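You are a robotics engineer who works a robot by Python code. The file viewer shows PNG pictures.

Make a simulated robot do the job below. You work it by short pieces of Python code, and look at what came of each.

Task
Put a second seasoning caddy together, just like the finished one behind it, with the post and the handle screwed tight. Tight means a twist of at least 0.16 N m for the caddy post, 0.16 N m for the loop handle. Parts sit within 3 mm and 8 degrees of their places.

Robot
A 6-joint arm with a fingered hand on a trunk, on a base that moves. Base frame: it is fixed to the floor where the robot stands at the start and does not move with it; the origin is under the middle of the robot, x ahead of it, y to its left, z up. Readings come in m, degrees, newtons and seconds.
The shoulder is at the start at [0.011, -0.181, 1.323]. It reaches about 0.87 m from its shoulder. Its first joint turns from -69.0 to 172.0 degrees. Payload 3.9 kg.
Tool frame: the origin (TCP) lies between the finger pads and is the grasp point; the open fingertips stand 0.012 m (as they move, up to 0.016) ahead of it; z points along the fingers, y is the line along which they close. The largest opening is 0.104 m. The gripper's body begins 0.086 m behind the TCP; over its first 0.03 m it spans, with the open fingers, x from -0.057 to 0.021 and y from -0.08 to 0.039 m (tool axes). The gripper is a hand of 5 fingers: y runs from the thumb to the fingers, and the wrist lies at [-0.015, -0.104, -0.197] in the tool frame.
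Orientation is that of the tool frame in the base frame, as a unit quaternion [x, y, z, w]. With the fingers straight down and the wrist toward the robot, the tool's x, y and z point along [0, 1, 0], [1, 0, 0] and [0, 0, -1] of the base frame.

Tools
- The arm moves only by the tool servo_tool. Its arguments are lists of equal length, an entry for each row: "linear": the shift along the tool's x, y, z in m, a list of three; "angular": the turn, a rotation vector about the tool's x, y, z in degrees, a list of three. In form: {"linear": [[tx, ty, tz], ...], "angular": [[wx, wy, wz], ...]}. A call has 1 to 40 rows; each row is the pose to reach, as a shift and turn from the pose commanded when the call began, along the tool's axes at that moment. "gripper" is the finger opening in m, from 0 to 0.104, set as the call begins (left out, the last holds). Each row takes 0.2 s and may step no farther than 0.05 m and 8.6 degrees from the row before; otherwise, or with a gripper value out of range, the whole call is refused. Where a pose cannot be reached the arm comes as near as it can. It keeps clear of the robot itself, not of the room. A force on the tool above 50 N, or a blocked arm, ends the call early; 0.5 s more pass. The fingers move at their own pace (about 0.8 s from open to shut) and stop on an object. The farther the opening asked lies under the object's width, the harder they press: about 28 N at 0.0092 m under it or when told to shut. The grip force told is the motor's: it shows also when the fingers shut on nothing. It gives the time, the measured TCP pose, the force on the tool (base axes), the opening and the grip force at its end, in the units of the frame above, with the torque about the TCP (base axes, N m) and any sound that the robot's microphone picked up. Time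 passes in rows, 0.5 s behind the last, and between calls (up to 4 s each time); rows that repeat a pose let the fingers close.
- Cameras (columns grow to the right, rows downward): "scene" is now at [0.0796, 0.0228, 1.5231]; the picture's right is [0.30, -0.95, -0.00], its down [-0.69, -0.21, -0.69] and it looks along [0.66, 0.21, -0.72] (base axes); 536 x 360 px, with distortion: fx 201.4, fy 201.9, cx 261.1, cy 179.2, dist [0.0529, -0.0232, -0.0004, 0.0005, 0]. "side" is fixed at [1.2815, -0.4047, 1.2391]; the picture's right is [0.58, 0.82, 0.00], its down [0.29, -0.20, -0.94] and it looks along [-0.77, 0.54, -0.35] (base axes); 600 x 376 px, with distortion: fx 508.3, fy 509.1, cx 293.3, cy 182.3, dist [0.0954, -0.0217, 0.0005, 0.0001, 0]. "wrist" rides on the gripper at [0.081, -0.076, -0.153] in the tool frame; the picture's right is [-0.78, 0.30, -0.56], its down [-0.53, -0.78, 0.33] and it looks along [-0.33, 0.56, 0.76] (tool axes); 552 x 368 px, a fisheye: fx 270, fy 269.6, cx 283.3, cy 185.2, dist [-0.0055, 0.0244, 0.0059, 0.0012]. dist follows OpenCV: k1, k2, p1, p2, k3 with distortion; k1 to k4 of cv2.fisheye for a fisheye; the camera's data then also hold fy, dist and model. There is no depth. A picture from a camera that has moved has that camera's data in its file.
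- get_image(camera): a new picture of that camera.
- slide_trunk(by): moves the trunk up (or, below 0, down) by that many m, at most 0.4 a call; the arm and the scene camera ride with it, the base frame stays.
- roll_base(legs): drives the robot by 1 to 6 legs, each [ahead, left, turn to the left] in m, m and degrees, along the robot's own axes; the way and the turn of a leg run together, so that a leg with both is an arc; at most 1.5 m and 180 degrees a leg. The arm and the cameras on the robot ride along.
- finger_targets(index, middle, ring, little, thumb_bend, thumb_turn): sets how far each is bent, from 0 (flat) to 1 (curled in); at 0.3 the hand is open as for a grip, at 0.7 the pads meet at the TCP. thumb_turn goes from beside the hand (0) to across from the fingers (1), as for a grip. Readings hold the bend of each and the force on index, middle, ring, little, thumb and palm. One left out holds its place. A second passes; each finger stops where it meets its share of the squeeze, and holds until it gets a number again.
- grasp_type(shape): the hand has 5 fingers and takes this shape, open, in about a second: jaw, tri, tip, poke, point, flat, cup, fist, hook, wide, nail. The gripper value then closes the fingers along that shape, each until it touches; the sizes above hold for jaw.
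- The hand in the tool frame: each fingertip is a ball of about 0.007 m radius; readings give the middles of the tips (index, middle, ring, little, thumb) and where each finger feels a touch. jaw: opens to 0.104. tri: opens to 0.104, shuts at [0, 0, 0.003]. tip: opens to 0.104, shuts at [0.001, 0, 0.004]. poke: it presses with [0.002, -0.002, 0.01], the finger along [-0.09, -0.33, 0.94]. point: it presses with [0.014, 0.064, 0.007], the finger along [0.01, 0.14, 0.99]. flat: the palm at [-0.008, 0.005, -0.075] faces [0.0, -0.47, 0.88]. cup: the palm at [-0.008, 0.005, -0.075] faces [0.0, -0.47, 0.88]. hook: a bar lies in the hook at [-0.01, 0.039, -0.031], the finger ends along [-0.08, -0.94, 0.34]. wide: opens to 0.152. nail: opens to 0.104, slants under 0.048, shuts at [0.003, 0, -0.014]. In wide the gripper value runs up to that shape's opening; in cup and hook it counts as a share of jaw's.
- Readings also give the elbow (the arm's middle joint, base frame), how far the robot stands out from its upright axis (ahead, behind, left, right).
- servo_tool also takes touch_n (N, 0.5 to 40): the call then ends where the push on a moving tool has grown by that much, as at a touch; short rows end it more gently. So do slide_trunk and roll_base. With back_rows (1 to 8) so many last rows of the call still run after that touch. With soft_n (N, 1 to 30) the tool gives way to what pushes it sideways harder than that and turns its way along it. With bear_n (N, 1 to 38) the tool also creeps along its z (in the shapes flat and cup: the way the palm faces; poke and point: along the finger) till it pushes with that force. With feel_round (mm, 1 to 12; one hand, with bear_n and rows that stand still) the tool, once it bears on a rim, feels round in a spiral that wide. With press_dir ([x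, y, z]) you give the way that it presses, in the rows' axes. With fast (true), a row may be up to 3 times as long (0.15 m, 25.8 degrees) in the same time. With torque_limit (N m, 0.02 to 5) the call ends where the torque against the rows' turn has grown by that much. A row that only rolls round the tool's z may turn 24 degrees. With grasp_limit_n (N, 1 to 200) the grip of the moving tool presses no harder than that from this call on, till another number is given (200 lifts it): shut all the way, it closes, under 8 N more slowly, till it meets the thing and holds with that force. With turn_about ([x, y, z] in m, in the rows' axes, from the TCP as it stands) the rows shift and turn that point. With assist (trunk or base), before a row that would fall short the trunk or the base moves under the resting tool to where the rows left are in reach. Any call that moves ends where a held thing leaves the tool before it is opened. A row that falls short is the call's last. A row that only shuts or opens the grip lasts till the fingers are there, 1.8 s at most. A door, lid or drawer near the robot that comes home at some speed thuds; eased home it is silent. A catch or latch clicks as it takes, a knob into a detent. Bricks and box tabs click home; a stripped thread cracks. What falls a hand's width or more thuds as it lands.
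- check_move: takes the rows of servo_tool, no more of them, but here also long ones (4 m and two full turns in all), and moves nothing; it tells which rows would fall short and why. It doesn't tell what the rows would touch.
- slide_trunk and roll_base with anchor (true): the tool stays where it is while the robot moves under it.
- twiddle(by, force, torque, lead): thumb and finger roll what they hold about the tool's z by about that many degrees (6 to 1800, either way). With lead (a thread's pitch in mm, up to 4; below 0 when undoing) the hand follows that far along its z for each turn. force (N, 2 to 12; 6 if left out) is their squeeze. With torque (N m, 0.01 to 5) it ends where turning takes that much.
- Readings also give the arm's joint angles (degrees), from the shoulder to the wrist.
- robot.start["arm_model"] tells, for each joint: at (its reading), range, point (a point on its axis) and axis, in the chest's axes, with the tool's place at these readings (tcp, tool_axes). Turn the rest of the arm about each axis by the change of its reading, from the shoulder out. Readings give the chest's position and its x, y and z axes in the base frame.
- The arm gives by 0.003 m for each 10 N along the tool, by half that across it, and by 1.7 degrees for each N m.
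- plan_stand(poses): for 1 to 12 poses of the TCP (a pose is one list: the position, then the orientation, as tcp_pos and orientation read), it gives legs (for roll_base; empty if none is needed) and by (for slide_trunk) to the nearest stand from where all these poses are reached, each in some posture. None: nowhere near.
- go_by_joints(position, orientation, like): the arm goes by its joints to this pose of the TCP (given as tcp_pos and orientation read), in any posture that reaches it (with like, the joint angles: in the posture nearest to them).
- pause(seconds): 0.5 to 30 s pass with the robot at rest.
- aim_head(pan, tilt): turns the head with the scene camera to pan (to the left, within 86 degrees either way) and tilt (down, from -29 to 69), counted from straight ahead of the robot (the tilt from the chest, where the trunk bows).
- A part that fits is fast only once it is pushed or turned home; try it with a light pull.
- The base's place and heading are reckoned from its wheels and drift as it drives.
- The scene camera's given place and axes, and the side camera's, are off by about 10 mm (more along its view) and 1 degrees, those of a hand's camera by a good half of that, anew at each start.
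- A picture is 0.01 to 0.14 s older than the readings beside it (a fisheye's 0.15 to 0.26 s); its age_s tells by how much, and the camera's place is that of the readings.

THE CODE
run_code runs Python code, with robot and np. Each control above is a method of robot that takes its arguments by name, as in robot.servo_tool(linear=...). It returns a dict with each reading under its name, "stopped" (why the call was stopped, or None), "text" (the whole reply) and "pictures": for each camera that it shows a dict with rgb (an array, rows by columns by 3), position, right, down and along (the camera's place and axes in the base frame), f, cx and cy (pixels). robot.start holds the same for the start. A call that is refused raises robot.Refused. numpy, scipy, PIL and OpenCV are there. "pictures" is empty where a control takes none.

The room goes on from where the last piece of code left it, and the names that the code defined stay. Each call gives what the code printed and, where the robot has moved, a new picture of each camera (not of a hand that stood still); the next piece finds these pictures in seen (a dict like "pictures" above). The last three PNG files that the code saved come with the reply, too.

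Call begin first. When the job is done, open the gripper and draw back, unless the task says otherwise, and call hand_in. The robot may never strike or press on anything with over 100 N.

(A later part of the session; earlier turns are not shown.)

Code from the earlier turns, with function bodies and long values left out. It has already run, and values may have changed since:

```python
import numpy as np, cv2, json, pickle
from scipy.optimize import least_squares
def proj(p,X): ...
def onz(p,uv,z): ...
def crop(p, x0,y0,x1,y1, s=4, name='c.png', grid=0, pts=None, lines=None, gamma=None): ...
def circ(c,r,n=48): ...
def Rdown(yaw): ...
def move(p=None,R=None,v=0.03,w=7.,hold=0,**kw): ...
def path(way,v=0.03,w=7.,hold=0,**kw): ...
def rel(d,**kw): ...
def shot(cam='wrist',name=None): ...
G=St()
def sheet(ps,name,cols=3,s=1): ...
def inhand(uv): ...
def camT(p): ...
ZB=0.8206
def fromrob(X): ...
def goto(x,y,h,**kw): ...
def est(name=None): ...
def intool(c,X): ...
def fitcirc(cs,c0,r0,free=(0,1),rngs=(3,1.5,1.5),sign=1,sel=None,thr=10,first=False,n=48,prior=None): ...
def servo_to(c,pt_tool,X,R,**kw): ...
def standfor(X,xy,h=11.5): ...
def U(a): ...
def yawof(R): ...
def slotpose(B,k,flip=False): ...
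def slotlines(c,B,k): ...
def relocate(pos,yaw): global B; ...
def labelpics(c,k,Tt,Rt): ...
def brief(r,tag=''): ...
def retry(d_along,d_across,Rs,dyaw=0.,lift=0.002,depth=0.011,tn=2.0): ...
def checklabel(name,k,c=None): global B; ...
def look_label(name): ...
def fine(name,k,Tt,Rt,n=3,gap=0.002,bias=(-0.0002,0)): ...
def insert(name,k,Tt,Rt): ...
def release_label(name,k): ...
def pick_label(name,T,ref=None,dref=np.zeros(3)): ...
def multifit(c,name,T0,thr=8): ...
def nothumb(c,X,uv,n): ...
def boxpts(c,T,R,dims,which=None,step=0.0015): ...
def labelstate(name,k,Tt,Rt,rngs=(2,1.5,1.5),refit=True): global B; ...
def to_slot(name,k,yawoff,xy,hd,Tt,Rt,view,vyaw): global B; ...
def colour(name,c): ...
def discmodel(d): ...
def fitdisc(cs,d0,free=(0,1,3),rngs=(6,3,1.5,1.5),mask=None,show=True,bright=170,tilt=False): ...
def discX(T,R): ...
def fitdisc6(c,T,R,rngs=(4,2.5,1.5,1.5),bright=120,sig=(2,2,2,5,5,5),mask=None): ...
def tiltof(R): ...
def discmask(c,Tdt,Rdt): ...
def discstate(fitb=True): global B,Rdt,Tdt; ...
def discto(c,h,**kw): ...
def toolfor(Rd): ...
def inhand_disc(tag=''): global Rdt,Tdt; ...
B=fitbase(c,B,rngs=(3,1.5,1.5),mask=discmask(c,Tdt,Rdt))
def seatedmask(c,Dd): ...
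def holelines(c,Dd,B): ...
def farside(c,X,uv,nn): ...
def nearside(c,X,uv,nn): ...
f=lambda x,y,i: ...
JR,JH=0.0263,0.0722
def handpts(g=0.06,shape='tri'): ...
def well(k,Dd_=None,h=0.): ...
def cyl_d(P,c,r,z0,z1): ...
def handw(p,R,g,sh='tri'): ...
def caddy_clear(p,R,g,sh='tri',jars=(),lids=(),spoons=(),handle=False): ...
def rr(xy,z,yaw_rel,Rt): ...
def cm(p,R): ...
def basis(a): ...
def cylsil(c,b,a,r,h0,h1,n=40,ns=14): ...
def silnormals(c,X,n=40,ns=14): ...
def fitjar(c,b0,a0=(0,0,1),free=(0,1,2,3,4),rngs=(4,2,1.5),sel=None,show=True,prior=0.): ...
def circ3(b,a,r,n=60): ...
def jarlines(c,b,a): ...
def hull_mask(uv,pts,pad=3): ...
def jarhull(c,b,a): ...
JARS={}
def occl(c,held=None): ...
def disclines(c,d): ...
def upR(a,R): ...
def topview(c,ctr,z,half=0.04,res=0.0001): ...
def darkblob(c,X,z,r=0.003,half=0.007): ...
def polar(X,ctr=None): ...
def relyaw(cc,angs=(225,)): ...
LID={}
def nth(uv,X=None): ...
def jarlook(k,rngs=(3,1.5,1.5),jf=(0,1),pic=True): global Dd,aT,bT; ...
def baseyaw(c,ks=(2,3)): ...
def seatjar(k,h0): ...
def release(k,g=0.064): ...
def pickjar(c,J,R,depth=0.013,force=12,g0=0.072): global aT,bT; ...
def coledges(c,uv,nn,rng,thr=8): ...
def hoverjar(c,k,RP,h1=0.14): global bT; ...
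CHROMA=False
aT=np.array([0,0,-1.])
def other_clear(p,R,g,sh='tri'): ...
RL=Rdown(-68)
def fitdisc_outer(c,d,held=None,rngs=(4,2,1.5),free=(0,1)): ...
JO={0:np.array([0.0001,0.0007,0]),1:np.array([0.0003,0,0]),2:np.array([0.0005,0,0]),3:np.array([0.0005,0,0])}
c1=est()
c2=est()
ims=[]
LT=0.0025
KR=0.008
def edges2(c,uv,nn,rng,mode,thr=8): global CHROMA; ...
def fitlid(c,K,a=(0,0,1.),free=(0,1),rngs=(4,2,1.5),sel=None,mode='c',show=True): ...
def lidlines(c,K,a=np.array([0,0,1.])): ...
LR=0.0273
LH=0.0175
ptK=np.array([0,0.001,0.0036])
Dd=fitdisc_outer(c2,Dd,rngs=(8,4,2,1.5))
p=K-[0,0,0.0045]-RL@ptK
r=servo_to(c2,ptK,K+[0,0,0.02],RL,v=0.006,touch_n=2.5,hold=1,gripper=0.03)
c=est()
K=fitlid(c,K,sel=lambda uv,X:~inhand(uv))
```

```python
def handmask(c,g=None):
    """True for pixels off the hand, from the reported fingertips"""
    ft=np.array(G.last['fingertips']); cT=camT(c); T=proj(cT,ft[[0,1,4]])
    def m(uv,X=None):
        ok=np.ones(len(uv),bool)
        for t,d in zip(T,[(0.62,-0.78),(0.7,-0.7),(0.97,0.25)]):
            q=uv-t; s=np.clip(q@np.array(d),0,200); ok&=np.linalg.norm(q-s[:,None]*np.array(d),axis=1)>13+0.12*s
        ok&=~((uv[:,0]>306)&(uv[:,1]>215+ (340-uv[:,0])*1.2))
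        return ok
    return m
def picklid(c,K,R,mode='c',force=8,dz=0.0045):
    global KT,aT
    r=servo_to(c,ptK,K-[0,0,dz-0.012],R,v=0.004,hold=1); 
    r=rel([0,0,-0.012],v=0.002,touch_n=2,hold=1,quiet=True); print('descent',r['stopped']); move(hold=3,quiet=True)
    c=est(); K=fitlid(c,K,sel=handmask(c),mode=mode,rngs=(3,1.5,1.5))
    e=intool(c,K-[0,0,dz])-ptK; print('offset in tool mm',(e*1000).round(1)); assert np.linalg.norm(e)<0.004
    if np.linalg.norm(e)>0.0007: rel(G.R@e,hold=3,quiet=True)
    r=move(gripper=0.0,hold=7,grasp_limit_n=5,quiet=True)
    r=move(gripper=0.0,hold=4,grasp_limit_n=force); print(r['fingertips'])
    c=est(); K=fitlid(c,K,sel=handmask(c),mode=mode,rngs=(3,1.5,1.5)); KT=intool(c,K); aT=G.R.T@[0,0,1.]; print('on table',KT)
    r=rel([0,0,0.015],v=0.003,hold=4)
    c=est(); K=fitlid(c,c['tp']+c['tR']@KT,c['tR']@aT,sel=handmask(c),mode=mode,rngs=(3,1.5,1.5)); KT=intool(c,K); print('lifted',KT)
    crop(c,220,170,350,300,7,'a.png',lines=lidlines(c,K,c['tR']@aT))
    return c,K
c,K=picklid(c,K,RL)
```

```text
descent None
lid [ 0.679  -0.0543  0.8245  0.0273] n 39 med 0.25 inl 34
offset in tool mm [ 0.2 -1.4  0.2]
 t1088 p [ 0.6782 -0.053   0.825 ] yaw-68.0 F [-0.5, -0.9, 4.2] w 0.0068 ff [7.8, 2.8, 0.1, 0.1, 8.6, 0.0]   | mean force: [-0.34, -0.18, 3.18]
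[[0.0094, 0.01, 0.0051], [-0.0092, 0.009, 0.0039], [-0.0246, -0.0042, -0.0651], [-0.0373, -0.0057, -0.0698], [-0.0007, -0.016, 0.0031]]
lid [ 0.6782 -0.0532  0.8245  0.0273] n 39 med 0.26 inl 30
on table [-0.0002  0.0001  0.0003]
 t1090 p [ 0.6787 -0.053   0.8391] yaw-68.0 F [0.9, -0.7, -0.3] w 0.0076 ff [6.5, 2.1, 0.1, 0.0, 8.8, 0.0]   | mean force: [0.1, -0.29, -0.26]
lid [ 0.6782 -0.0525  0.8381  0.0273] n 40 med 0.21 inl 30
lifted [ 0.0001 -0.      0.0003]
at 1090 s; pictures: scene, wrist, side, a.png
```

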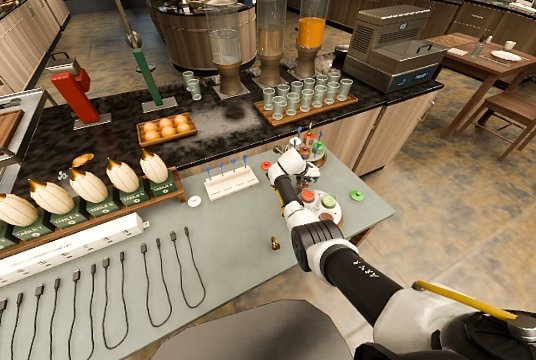

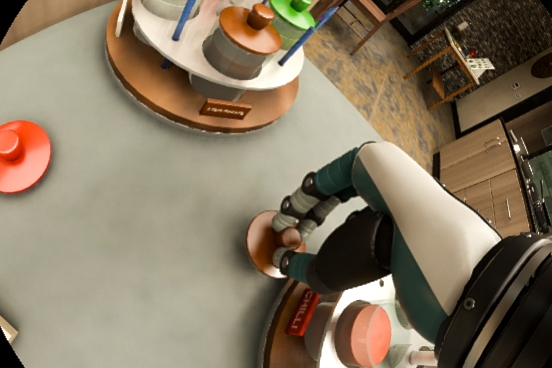

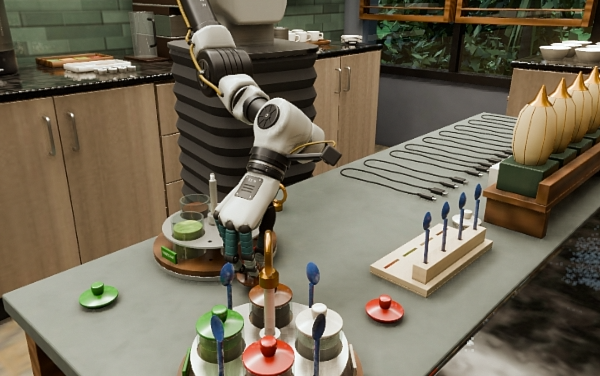

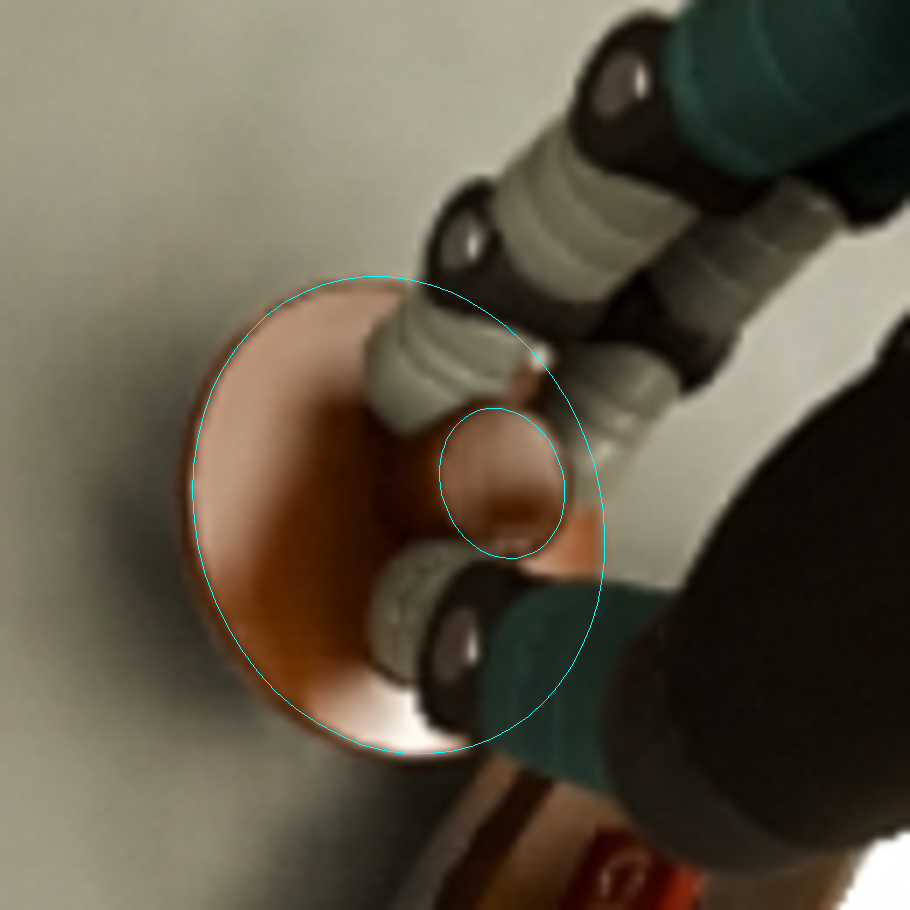

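```python
r=path([(np.r_[G.p[:2],0.90],RL),(np.r_[G.p[:2],1.0],RL),(np.r_[fromrob([0.56,-0.36,0])[:2],1.01],RL)],v=0.015,hold=1)
assert r['stopped'] is None
goto(*standfor(well(2),(0.55,-0.35),0.)); move(hold=3,quiet=True)
def holesyaw(c,d,held=None,show=True):
    """refine disc centre and yaw from the small spoon holes that are in plain view"""
    m=occl(c,held); P=[];Q=[]
    for k in range(4):
        X0=np.r_[d[:2]+0.0707*U(d[3]+45+90*k)[:2],d[2]]; ring_=circ(X0,0.005)[::6]; uv=proj(c,ring_)
        if k in SPOONS or not m(c,ring_,None,uv).all() or inhand(uv).any() or (uv<2).any() or (uv[:,1]>365).any(): continue
        try: X,r_,im=darkblob(c,X0,d[2])
        except ValueError: continue
        if 2.3<r_<4: P.append((k,X))
    if show: print('holes',[(k,polar(X,d)) for k,X in P])
    return P
SPOONS=set()
def lidhull(c,K,a): return np.r_[proj(c,circ3(K-a*(LH+0.006),a,LR)),proj(c,circ3(K,a,KR))]
def lidlook(k,rngs=(3,1.5,1.5),mode='c',pic=True):
    global Dd,KT
    c=est(); a=c['tR']@aT; K=fitlid(c,c['tp']+c['tR']@KT,a,sel=handmask(c),mode=mode,rngs=(2,1.5,1.5))
    Dd=fitdisc_outer(c,Dd,lidhull(c,K,a),rngs); B[:2]=Dd[:2]
    P=holesyaw(c,Dd,lidhull(c,K,a))
    tgt=well(k)+JO[k]
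    print('KT',intool(c,K),'knob - jar axis mm',((K-tgt)*1000).round(1))
    if pic:
        crop(c,70,130,340,368,4,'a.png',lines=lidlines(c,K,a)+[proj(c,circ(Dd[:3],Dd[6])),proj(c,circ(tgt+[0,0,0.063],JR))])
    return c,K,tgt
c,K,tgt=lidlook(2,rngs=(10,5,2,1.5))
```

```text
t1094 p [ 0.647  -0.0773  1.0108] yaw-68.0 F [0.3, 0.4, -1.6] w 0.0084 ff [7.3, 2.2, 0.1, 0.0, 8.4, 0.0]  
roll t1096 p [ 0.4912 -0.0656  1.011 ] yaw-67.9 F [0.5, -0.1, -0.6] w 0.0081 ff [6.7, 2.3, 0.1, 0.1, 7.8, 0.0]  
  base [-0.0648, 0.2971, -0.0] q [36.9, 4.9, 0.0, 78.6, -29.7, -97.2, 56.9]
lid [ 0.4915 -0.0643  1.0099  0.0273] n 41 med 0.27 inl 30
disc [ 0.5334 -0.0426  0.8531 11.7575  0.0561  0.0275  0.0901] n 63 med 0.18 inl 59
holes [(0, (70.6, 56.73)), (1, (70.7, 146.91)), (2, (70.9, 237.01)), (3, (71.0, 326.99))]
KT [ 0.0004 -0.0007  0.0003] knob - jar axis mm [ 12.4 -10.3 189.3]
at 1096 s; pictures: scene, wrist, side, a.png
```

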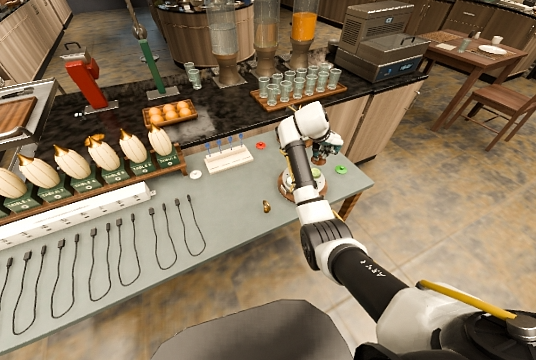

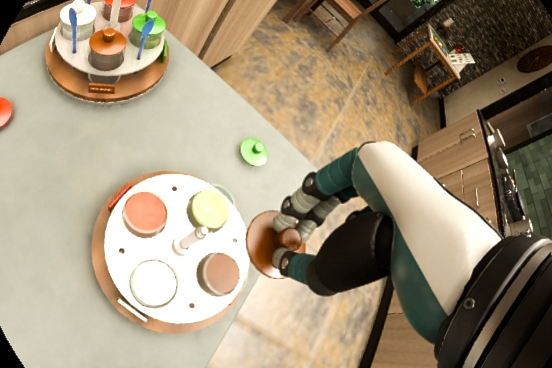

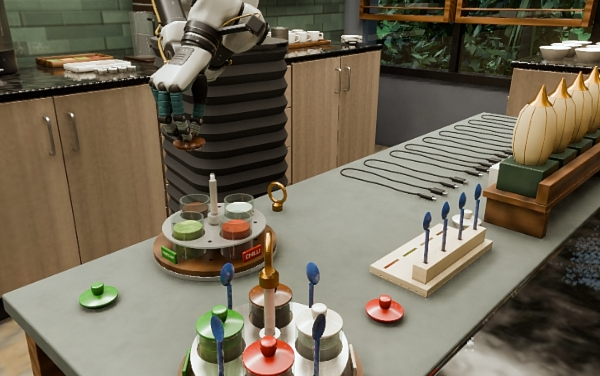

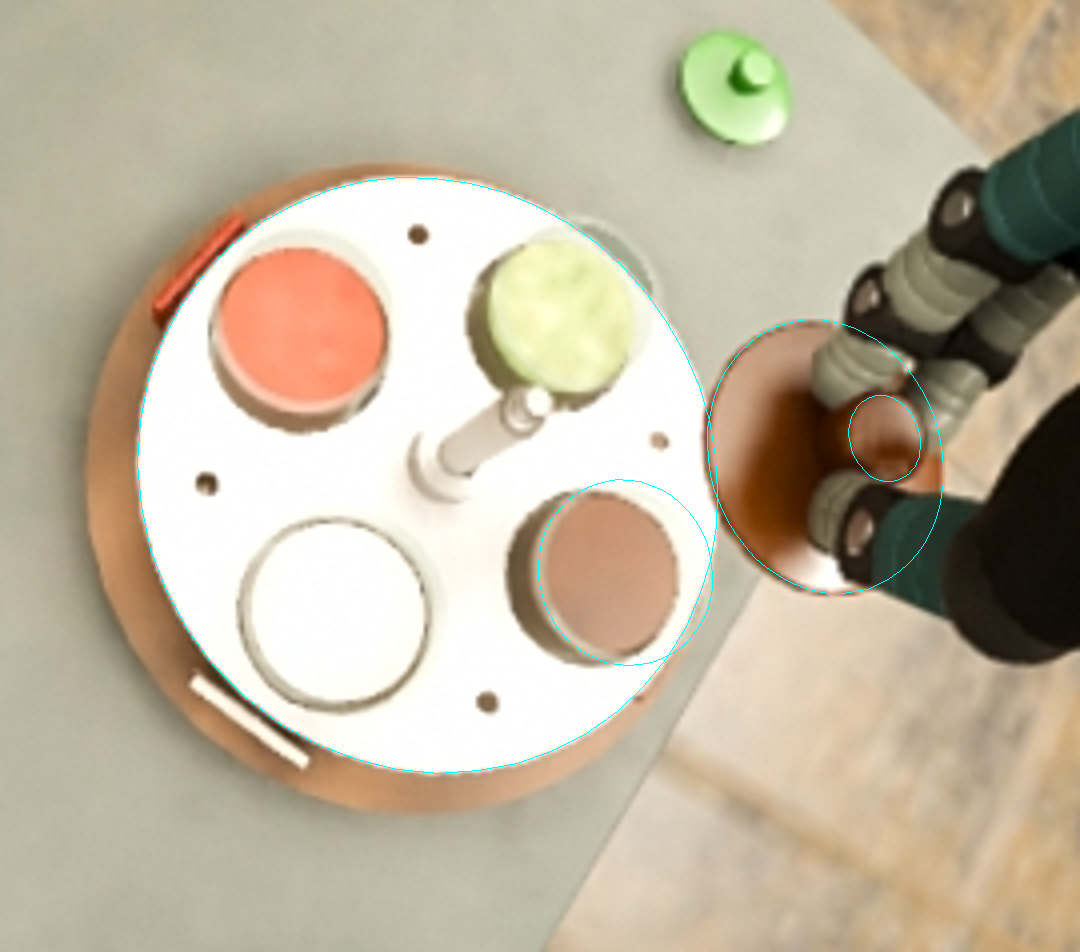

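```python
Dd[3]=11.9
def hoverlid(c,k,R,mode='c'):
    global KT
    tgt=well(k)+JO[k]
    r=servo_to(c,KT,tgt+[0,0,0.165],R,v=0.008,hold=1)
    r=rel([0,0,-0.057],v=0.008,touch_n=2.5,hold=1,quiet=True); assert r['stopped'] is None
    move(hold=4,quiet=True)
    c,K,tgt=lidlook(k,rngs=(5,3,1.5,1.5),mode=mode); KT=intool(c,K)
    r=servo_to(c,KT,tgt+[0,0,0.093],R,v=0.003,hold=5)
    c,K,tgt=lidlook(k,mode=mode); d=tgt-K; d[2]=0
    if np.linalg.norm(d)>0.0005:
        rel(d*0.8,hold=4,quiet=True); c,K,tgt=lidlook(k,mode=mode)
    crop(c,220,180,340,310,8,'b.png')
    return c,K,tgt
c,K,tgt=hoverlid(c,2,RL)
```

```text
lid [ 0.4786 -0.0552  0.9278  0.0273] n 40 med 0.60 inl 19
disc [ 0.533  -0.0434  0.8531 11.9     0.0561  0.0275  0.0901] n 61 med 0.14 inl 59
holes [(0, (70.8, 56.91)), (1, (70.7, 146.87))]
KT [0.0005 0.0001 0.0003] knob - jar axis mm [ -0.2  -0.2 107.2]
lid [ 0.4791 -0.0542  0.9146  0.0273] n 41 med 0.30 inl 29
disc [ 0.5332 -0.044   0.8531 11.9     0.0561  0.0275  0.0901] n 61 med 0.22 inl 43
holes [(0, (70.8, 56.85)), (1, (70.6, 147.0))]
KT [ 0.0004 -0.0009  0.0003] knob - jar axis mm [ 0.1  1.3 94. ]
lid [ 0.4791 -0.0546  0.9146  0.0273] n 41 med 0.27 inl 27
disc [ 0.5331 -0.0435  0.8531 11.9     0.0561  0.0275  0.0901] n 60 med 0.21 inl 59
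holes [(0, (70.9, 56.86)), (1, (70.7, 146.89))]
KT [ 0.0005 -0.0008  0.0003] knob - jar axis mm [ 0.3  0.5 94. ]
at 1105 s; pictures: scene, wrist, side, a.png, b.png
```

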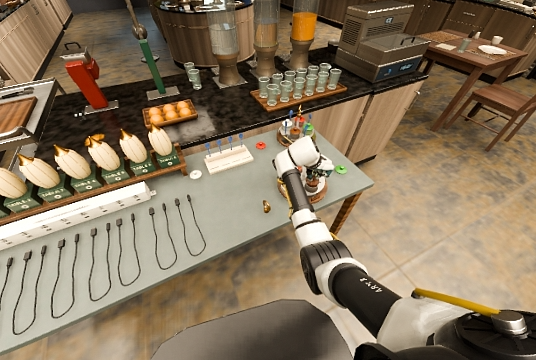

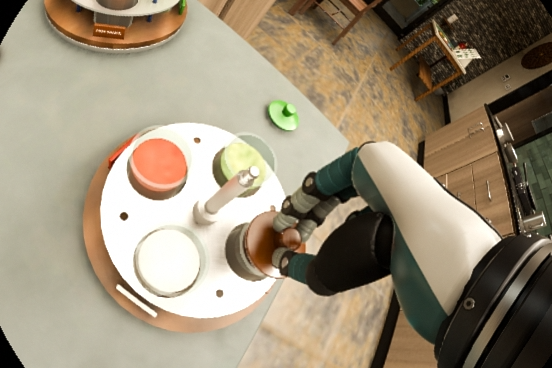

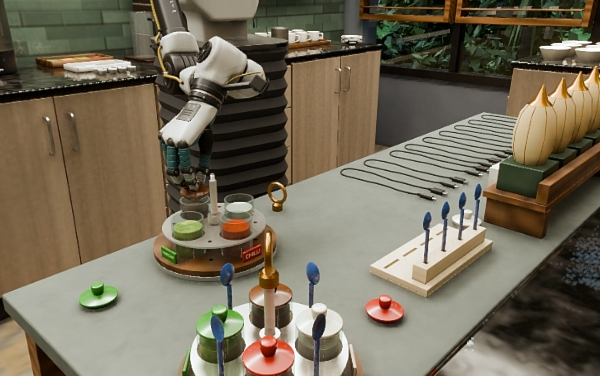

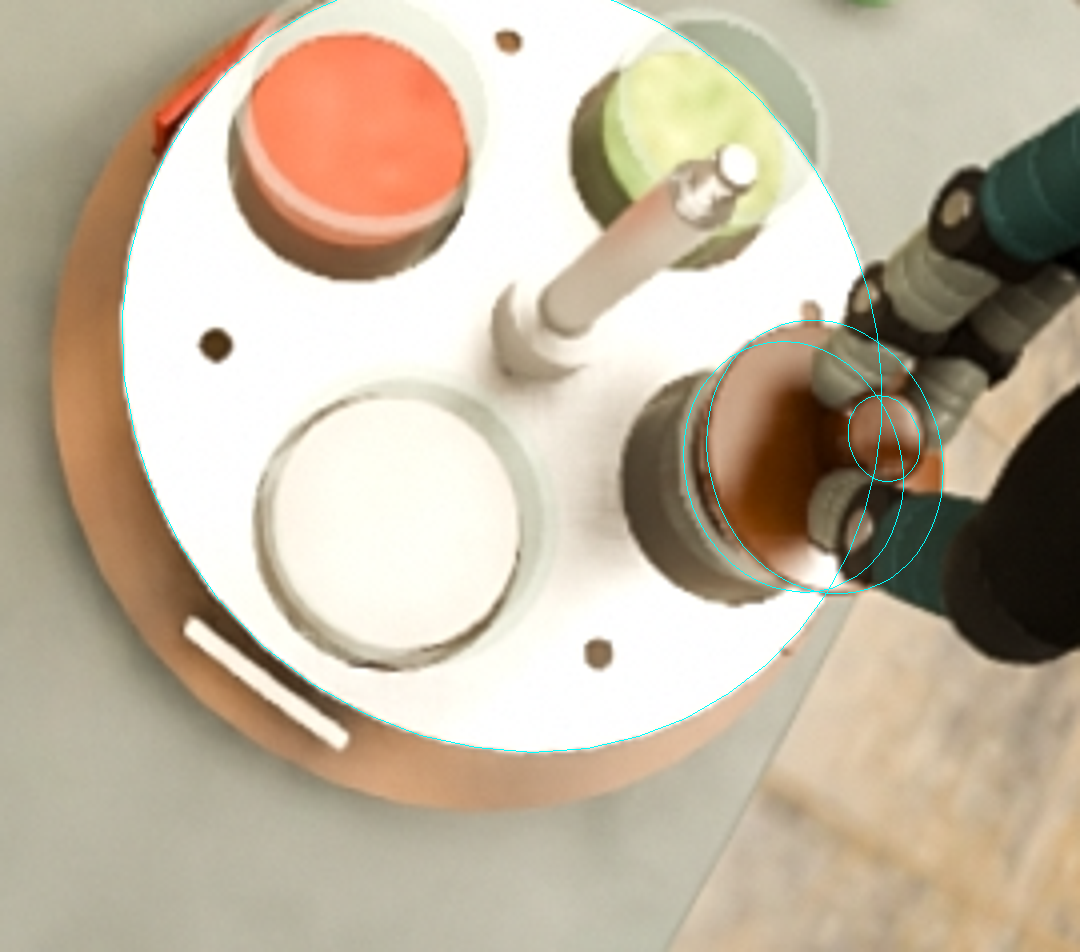

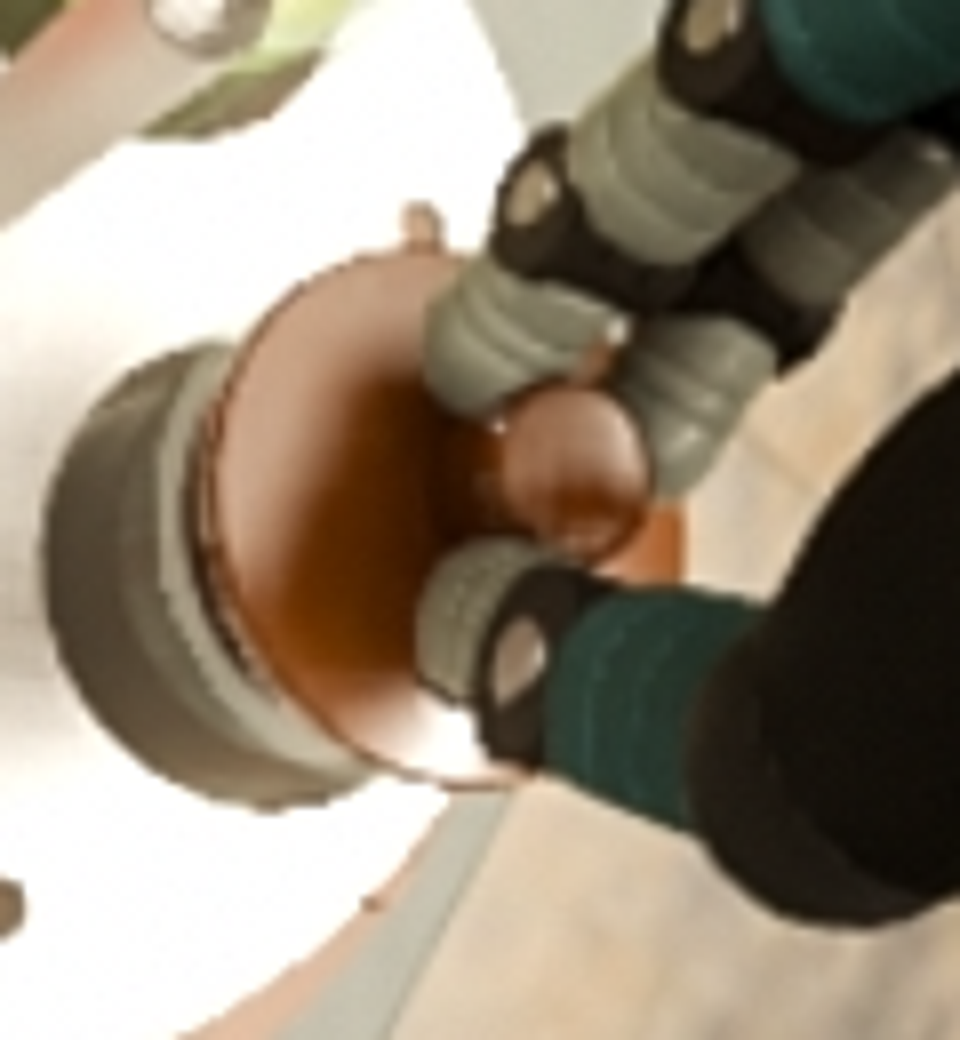

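```python
h0=K[2]-ZB; z0=G.p[2]
r=rel([0,0,-0.016],v=0.0007,touch_n=2,hold=1); r=move(hold=3)
c,K,tgt=lidlook(2)
crop(c,220,180,340,310,8,'b.png')
p=shot('side'); crop(p,160,160,240,230,10,'c.png')
```

```text
!! err 0.0044 0.1
 t1109 p [ 0.4784 -0.0551  0.9038] yaw-68.0 F [0.0, -0.7, 0.6] w 0.0075 ff [7.1, 2.6, 0.0, 0.0, 8.1, 0.0] STOP:stopped in row 19: the force on the tool changed by as much  
 t1110 p [ 0.4784 -0.055   0.9038] yaw-67.9 F [-1.5, -1.1, 0.9] w 0.0074 ff [7.2, 2.7, 0.0, 0.1, 8.3, 0.0]   | mean force: [-0.52, -0.85, 1.04]
lid [ 0.4779 -0.0548  0.9037  0.0273] n 40 med 0.30 inl 30
disc [ 0.5326 -0.0432  0.8531 11.9     0.0561  0.0275  0.0901] n 59 med 0.16 inl 59
holes [(0, (70.9, 56.59)), (1, (70.7, 146.63))]
KT [ 0.0002 -0.0005  0.0003] knob - jar axis mm [-0.4 -0.1 83.1]
at 1110 s; pictures: scene, wrist, side, a.png, b.png, c.png
```

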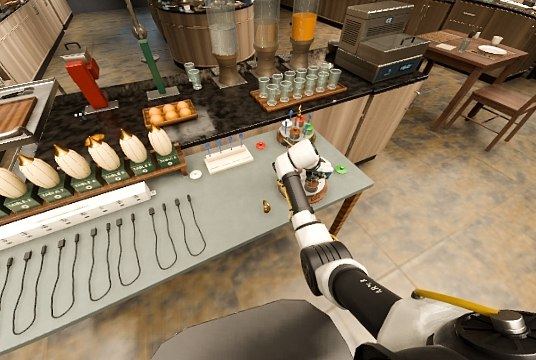

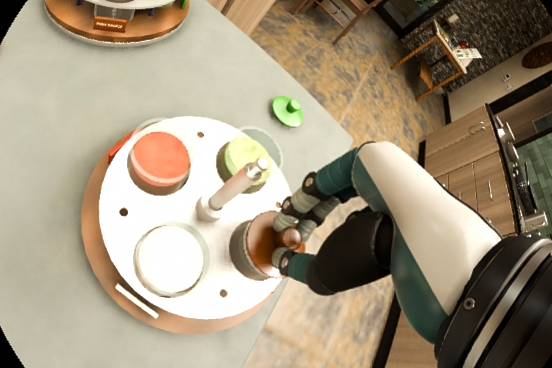

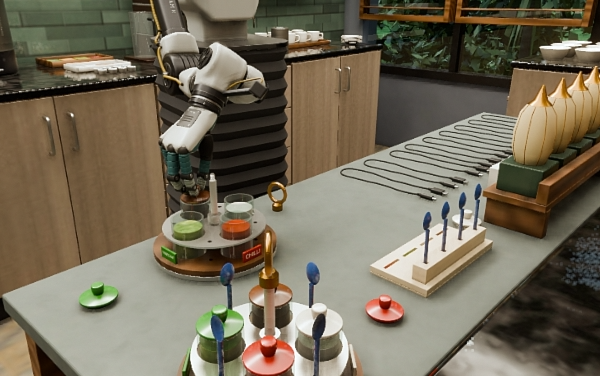

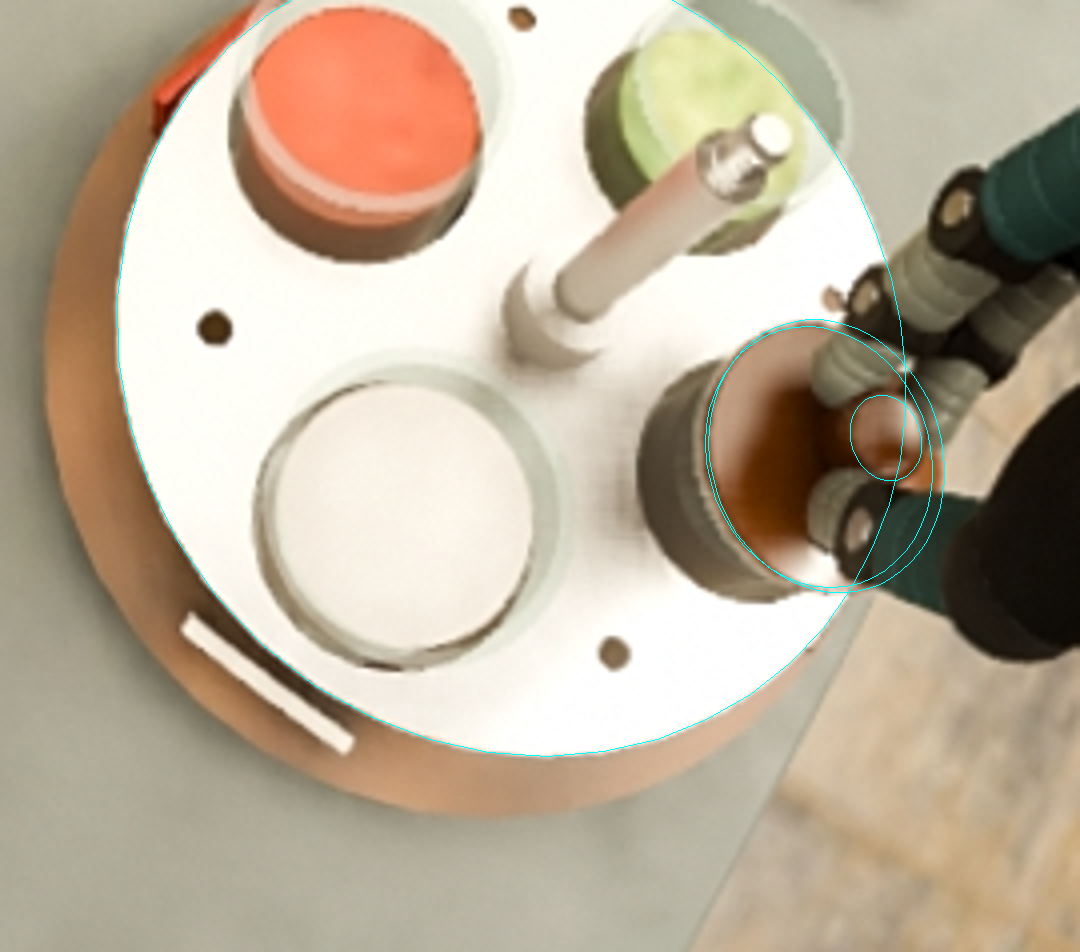

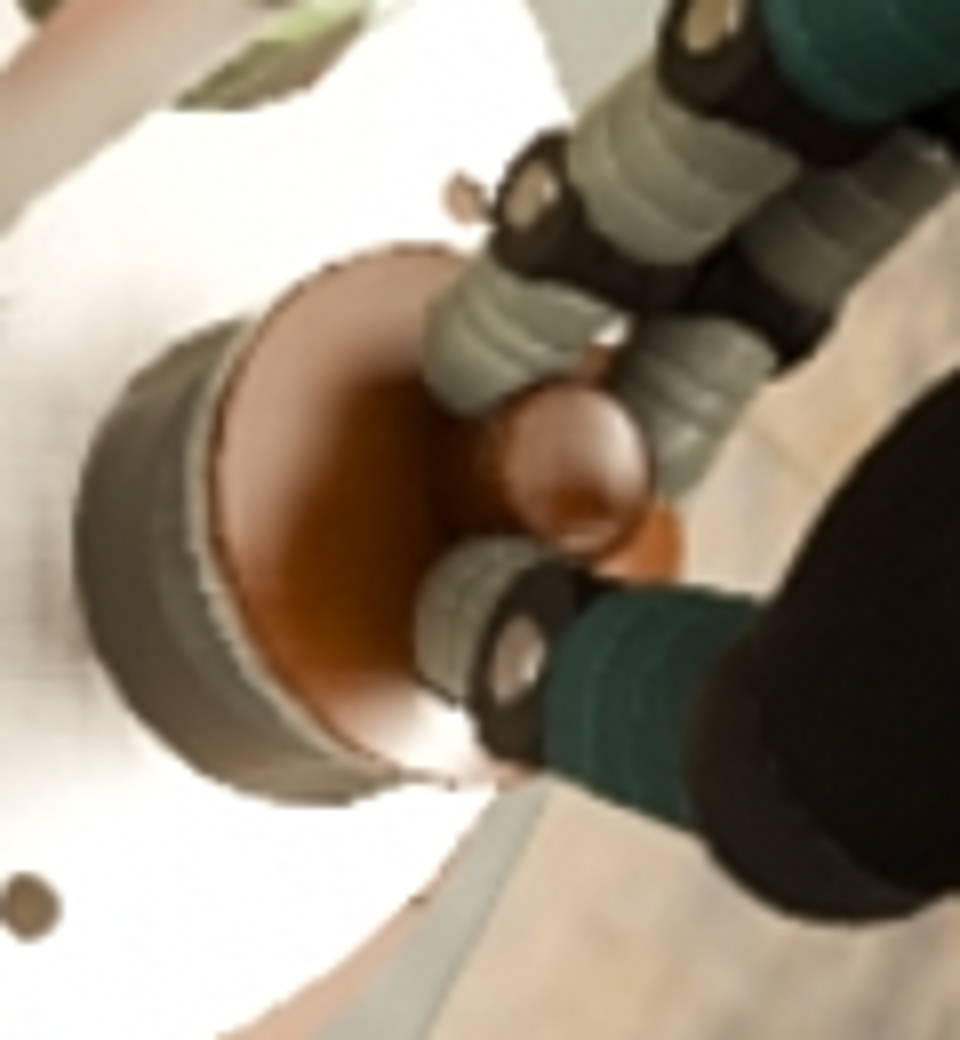

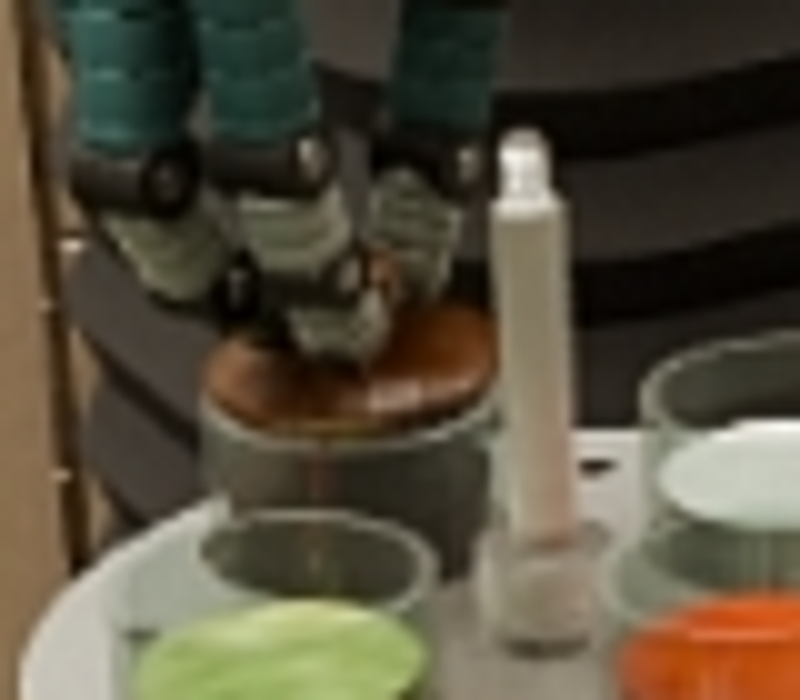

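```python
r=move(gripper=0.018,hold=5)
r=move(gripper=0.028,hold=3,quiet=True)
r=rel([0,0,0.02],v=0.004,touch_n=3,quiet=True); assert r['stopped'] is None
r=rel([0,0,0.03],v=0.01,hold=4)
JARS[2]=0.072
c=est(); Dd=fitdisc_outer(c,Dd)
K=fitlid(c,well(2,h=0.083),sel=handmask(c)); print((K-well(2))*1000)
crop(c,195,200,305,310,9,'b.png')
p=shot('side'); crop(p,160,160,240,230,10,'c.png'); crop(p,190,275,350,376,6,'a.png')
```

```text
t1112 p [ 0.4785 -0.0549  0.9035] yaw-67.9 F [-0.2, 0.5, -0.7] w 0.0168 ff [0.0, 0.1, 0.1, 0.0, 0.1, 0.0]   | mean force: [-0.09, -0.35, 0.26]
 t1116 p [ 0.4782 -0.0567  0.954 ] yaw-67.9 F [0.7, -0.8, 0.2] w 0.026 ff [0.0, 0.0, 0.1, 0.0, 0.0, 0.1]   | mean force: [0.02, -0.2, 0.17]
disc [ 0.5332 -0.0436  0.8531 11.9     0.0561  0.0275  0.0901] n 66 med 0.20 inl 59
lid [ 0.4795 -0.0544  0.9036  0.0273] n 59 med 0.39 inl 36
[ 1.0142  0.7276 83.    ]
at 1116 s; pictures: scene, wrist, side, b.png, c.png, a.png
```

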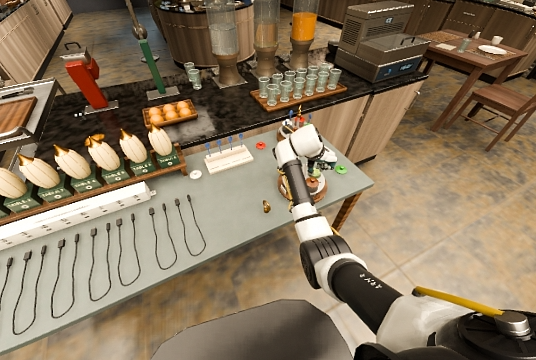

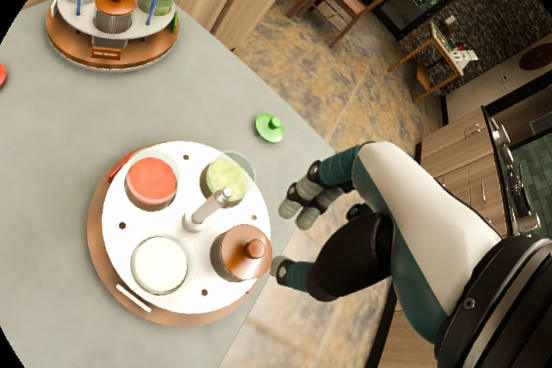

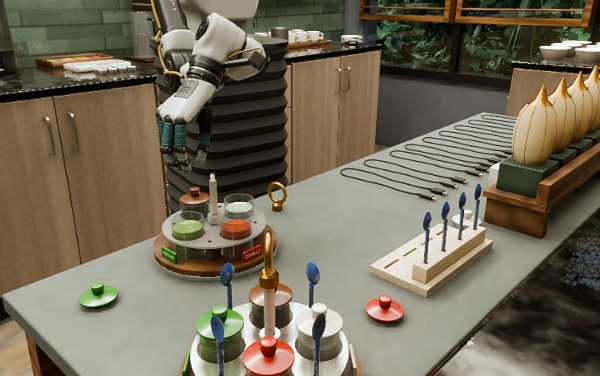

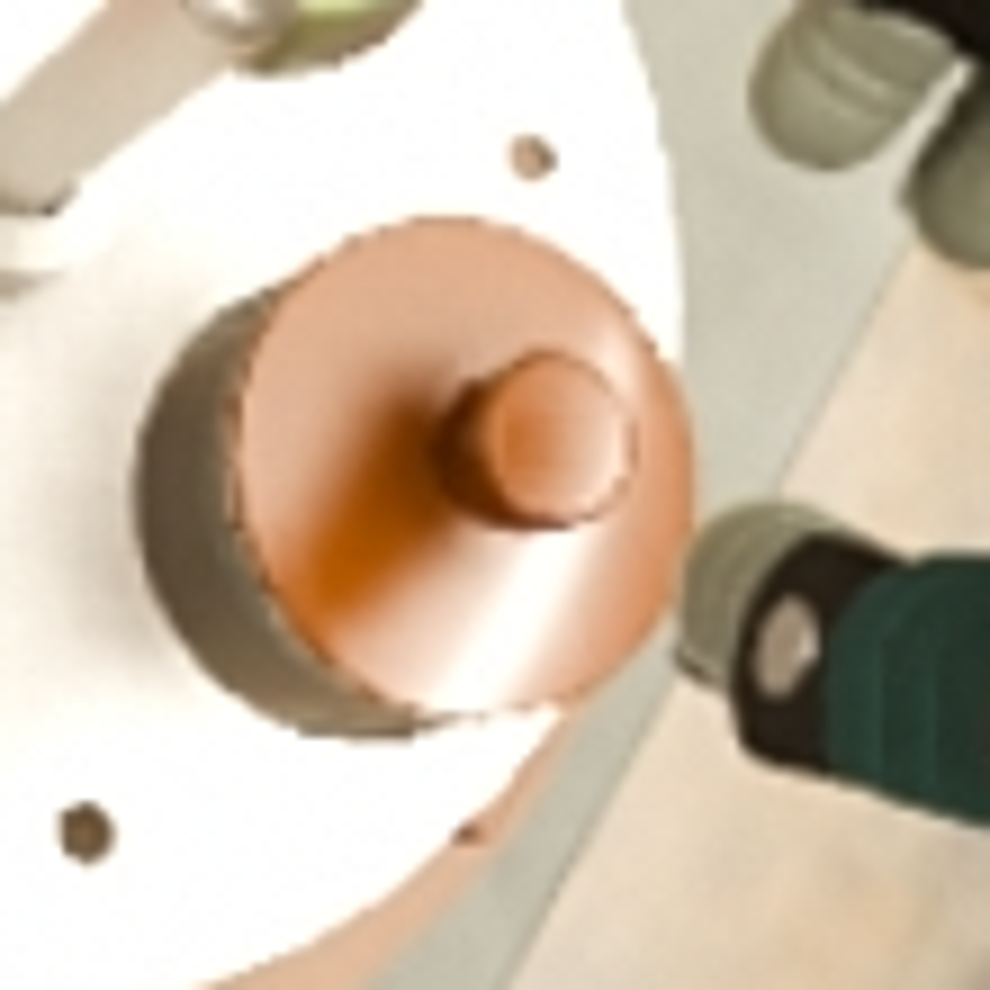

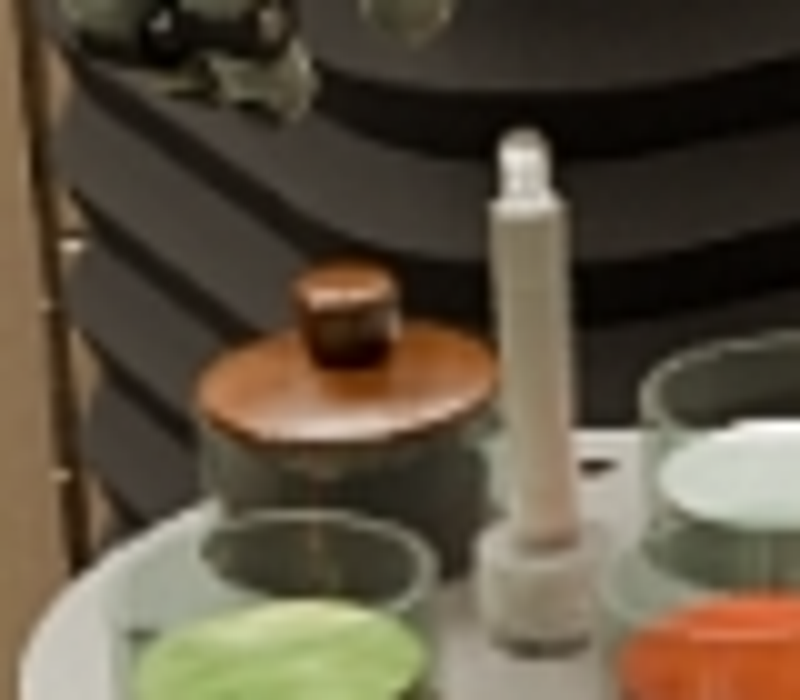

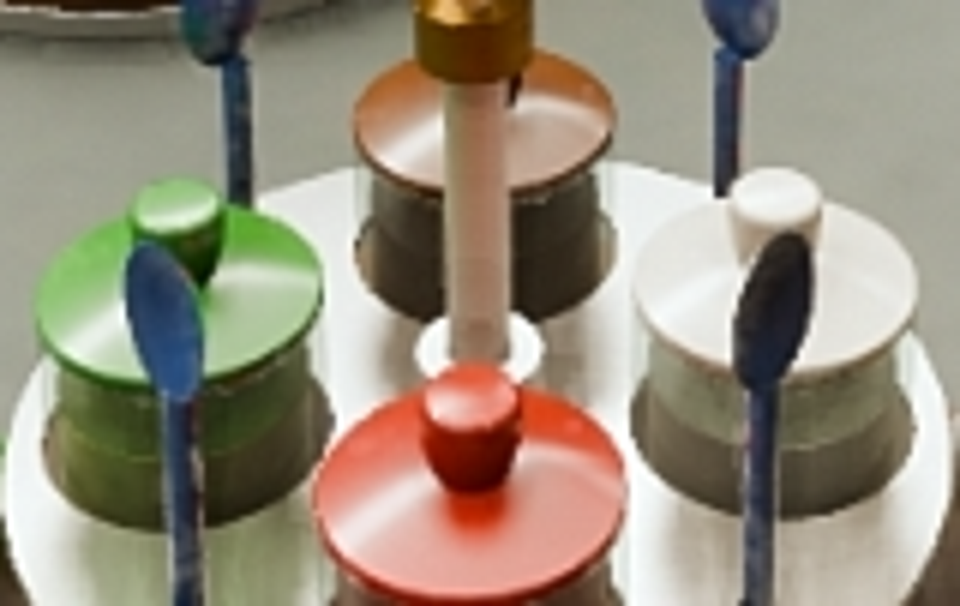

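```python
LID['green']=onz(c,(275.3,122),0.8245); print(LID['green'])
print([rr(xy,z,-5,np.eye(3))[1:] for xy in ((0.53,-0.44),(0.53,-0.28)) for z in (0.823,0.905,1.0)])
RL=Rdown(8)
path([(np.r_[G.p[:2],1.02],G.R),(fromrob([0.54,-0.36,1.03]),Rdown(-4))],v=0.02,quiet=True,gripper=0.03)
goto(*standfor(well(3),(0.53,-0.28),11.5))
K=LID['green']
r=path([(np.r_[K[:2],1.0],RL),(np.r_[K[:2],0.90],RL)],v=0.018,hold=5)
c=est(); K=fitlid(c,K,rngs=(10,5,2,1.5),sel=handmask(c))
crop(c,150,160,350,330,5,'a.png',lines=lidlines(c,K))
```

```text
[ 0.5756 -0.257   0.8245]
[(np.float64(0.0), np.float64(49.0)), (np.float64(0.0), np.float64(50.0)), (np.float64(0.0), np.float64(37.0)), (np.float64(0.0), np.float64(29.0)), (np.float64(0.0), np.float64(30.0)), (np.float64(0.0), np.float64(24.0))]
roll t1122 p [ 0.5666 -0.176   1.0317] yaw7.0 F [-0.8, 0.4, -0.4] w 0.0277 ff [0.0, 0.1, 0.0, 0.0, 0.0, 0.1]  
  base [-0.0322, 0.065, 11.2] q [27.1, 22.9, 0.0, 101.2, 19.7, -90.7, 7.6]
 t1125 p [ 0.5764 -0.258   0.8992] yaw8.0 F [0.2, -0.2, 0.4] w 0.0277 ff [0.0, 0.0, 0.1, 0.0, 0.1, 0.1]   | mean force: [0.06, 0.07, -0.04]
lid [ 0.5745 -0.2606  0.8245  0.0273] n 64 med 0.11 inl 63
at 1125 s; pictures: scene, wrist, side, a.png
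```

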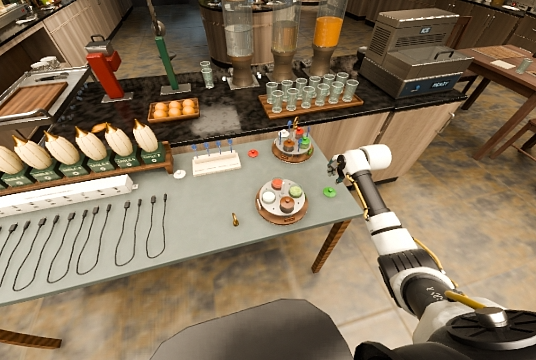

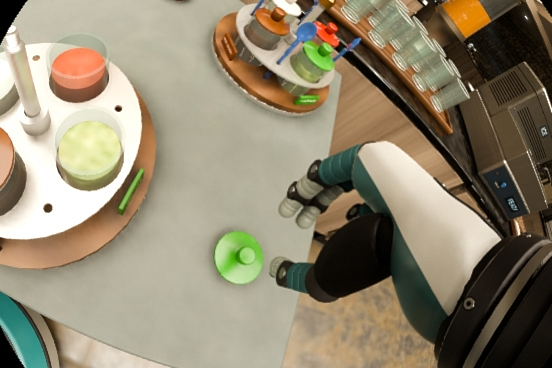

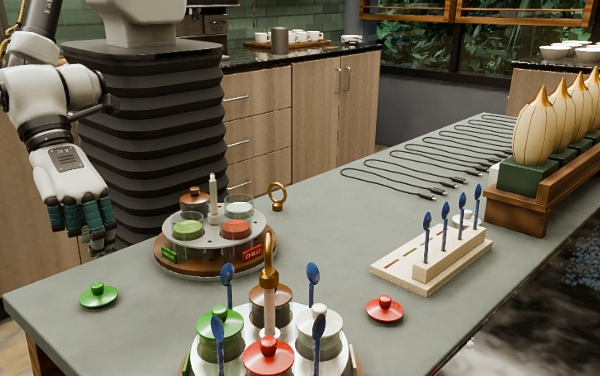

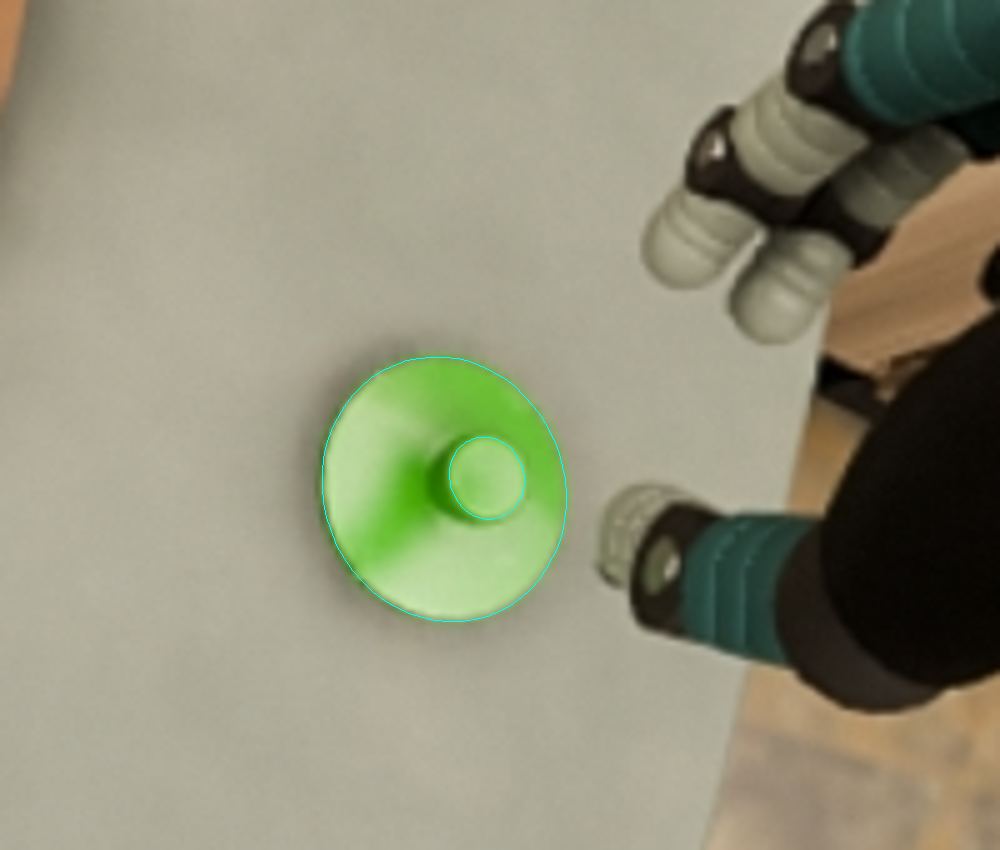

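```python
r=servo_to(c,ptK,K+[0,0,0.02],RL,v=0.008,hold=5)
c=est(); K=fitlid(c,K,sel=handmask(c))
c,K=picklid(c,K,RL,dz=0.004)
r=path([(np.r_[G.p[:2],0.98],RL),(np.r_[well(3)[:2]+0.02*U(281)[:2],1.0],RL)],v=0.015,hold=5)
c,K,tgt=lidlook(3,rngs=(10,5,2,1.5))
```

```text
lid [ 0.5743 -0.2607  0.8245  0.0273] n 56 med 0.09 inl 53
descent None
lid [ 0.5751 -0.261   0.8245  0.0273] n 37 med 0.22 inl 36
offset in tool mm [-1.7 -0.3  0.5]
 t1135 p [ 0.5742 -0.2621  0.8244] yaw8.0 F [-0.8, 0.1, 3.3] w 0.01 ff [4.4, 4.6, 0.0, 0.0, 7.7, 0.1]   | mean force: [-0.68, 0.04, 2.79]
[[0.008, 0.009, 0.0038], [-0.0089, 0.0072, 0.003], [-0.0257, -0.0043, -0.0654], [-0.0376, -0.0056, -0.0698], [0.0003, -0.0167, 0.0027]]
lid [ 0.5719 -0.262   0.8245  0.0273] n 40 med 0.17 inl 35
on table [ 0.0004 -0.0021 -0.0001]
 t1137 p [ 0.5752 -0.2621  0.839 ] yaw8.0 F [0.4, -0.9, -0.3] w 0.0096 ff [3.6, 3.7, 0.0, 0.1, 7.2, 0.1]   | mean force: [0.3, 0.15, -0.61]
lid [ 0.5729 -0.2615  0.8384  0.0273] n 40 med 0.18 inl 32
lifted [ 0.0004 -0.0019 -0.0001]
 t1142 p [ 0.55   -0.1204  1.0011] yaw8.0 F [-0.5, -0.6, -0.4] w 0.0095 ff [3.7, 3.8, 0.0, 0.0, 6.9, 0.0]   | mean force: [-0.42, -0.09, -0.43]
lid [ 0.5482 -0.12    1.0006  0.0273] n 39 med 0.25 inl 36
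disc [ 0.5315 -0.0469  0.8531 11.9     0.0561  0.0275  0.0901] n 89 med 0.20 inl 82
holes [(0, (71.0, 56.59)), (1, (70.8, 146.46)), (2, (70.8, 236.62)), (3, (70.8, 326.68))]
KT [ 0.0002 -0.0017 -0.0001] knob - jar axis mm [  4.7 -18.3 180. ]
at 1142 s; pictures: scene, wrist, side, a.png
```

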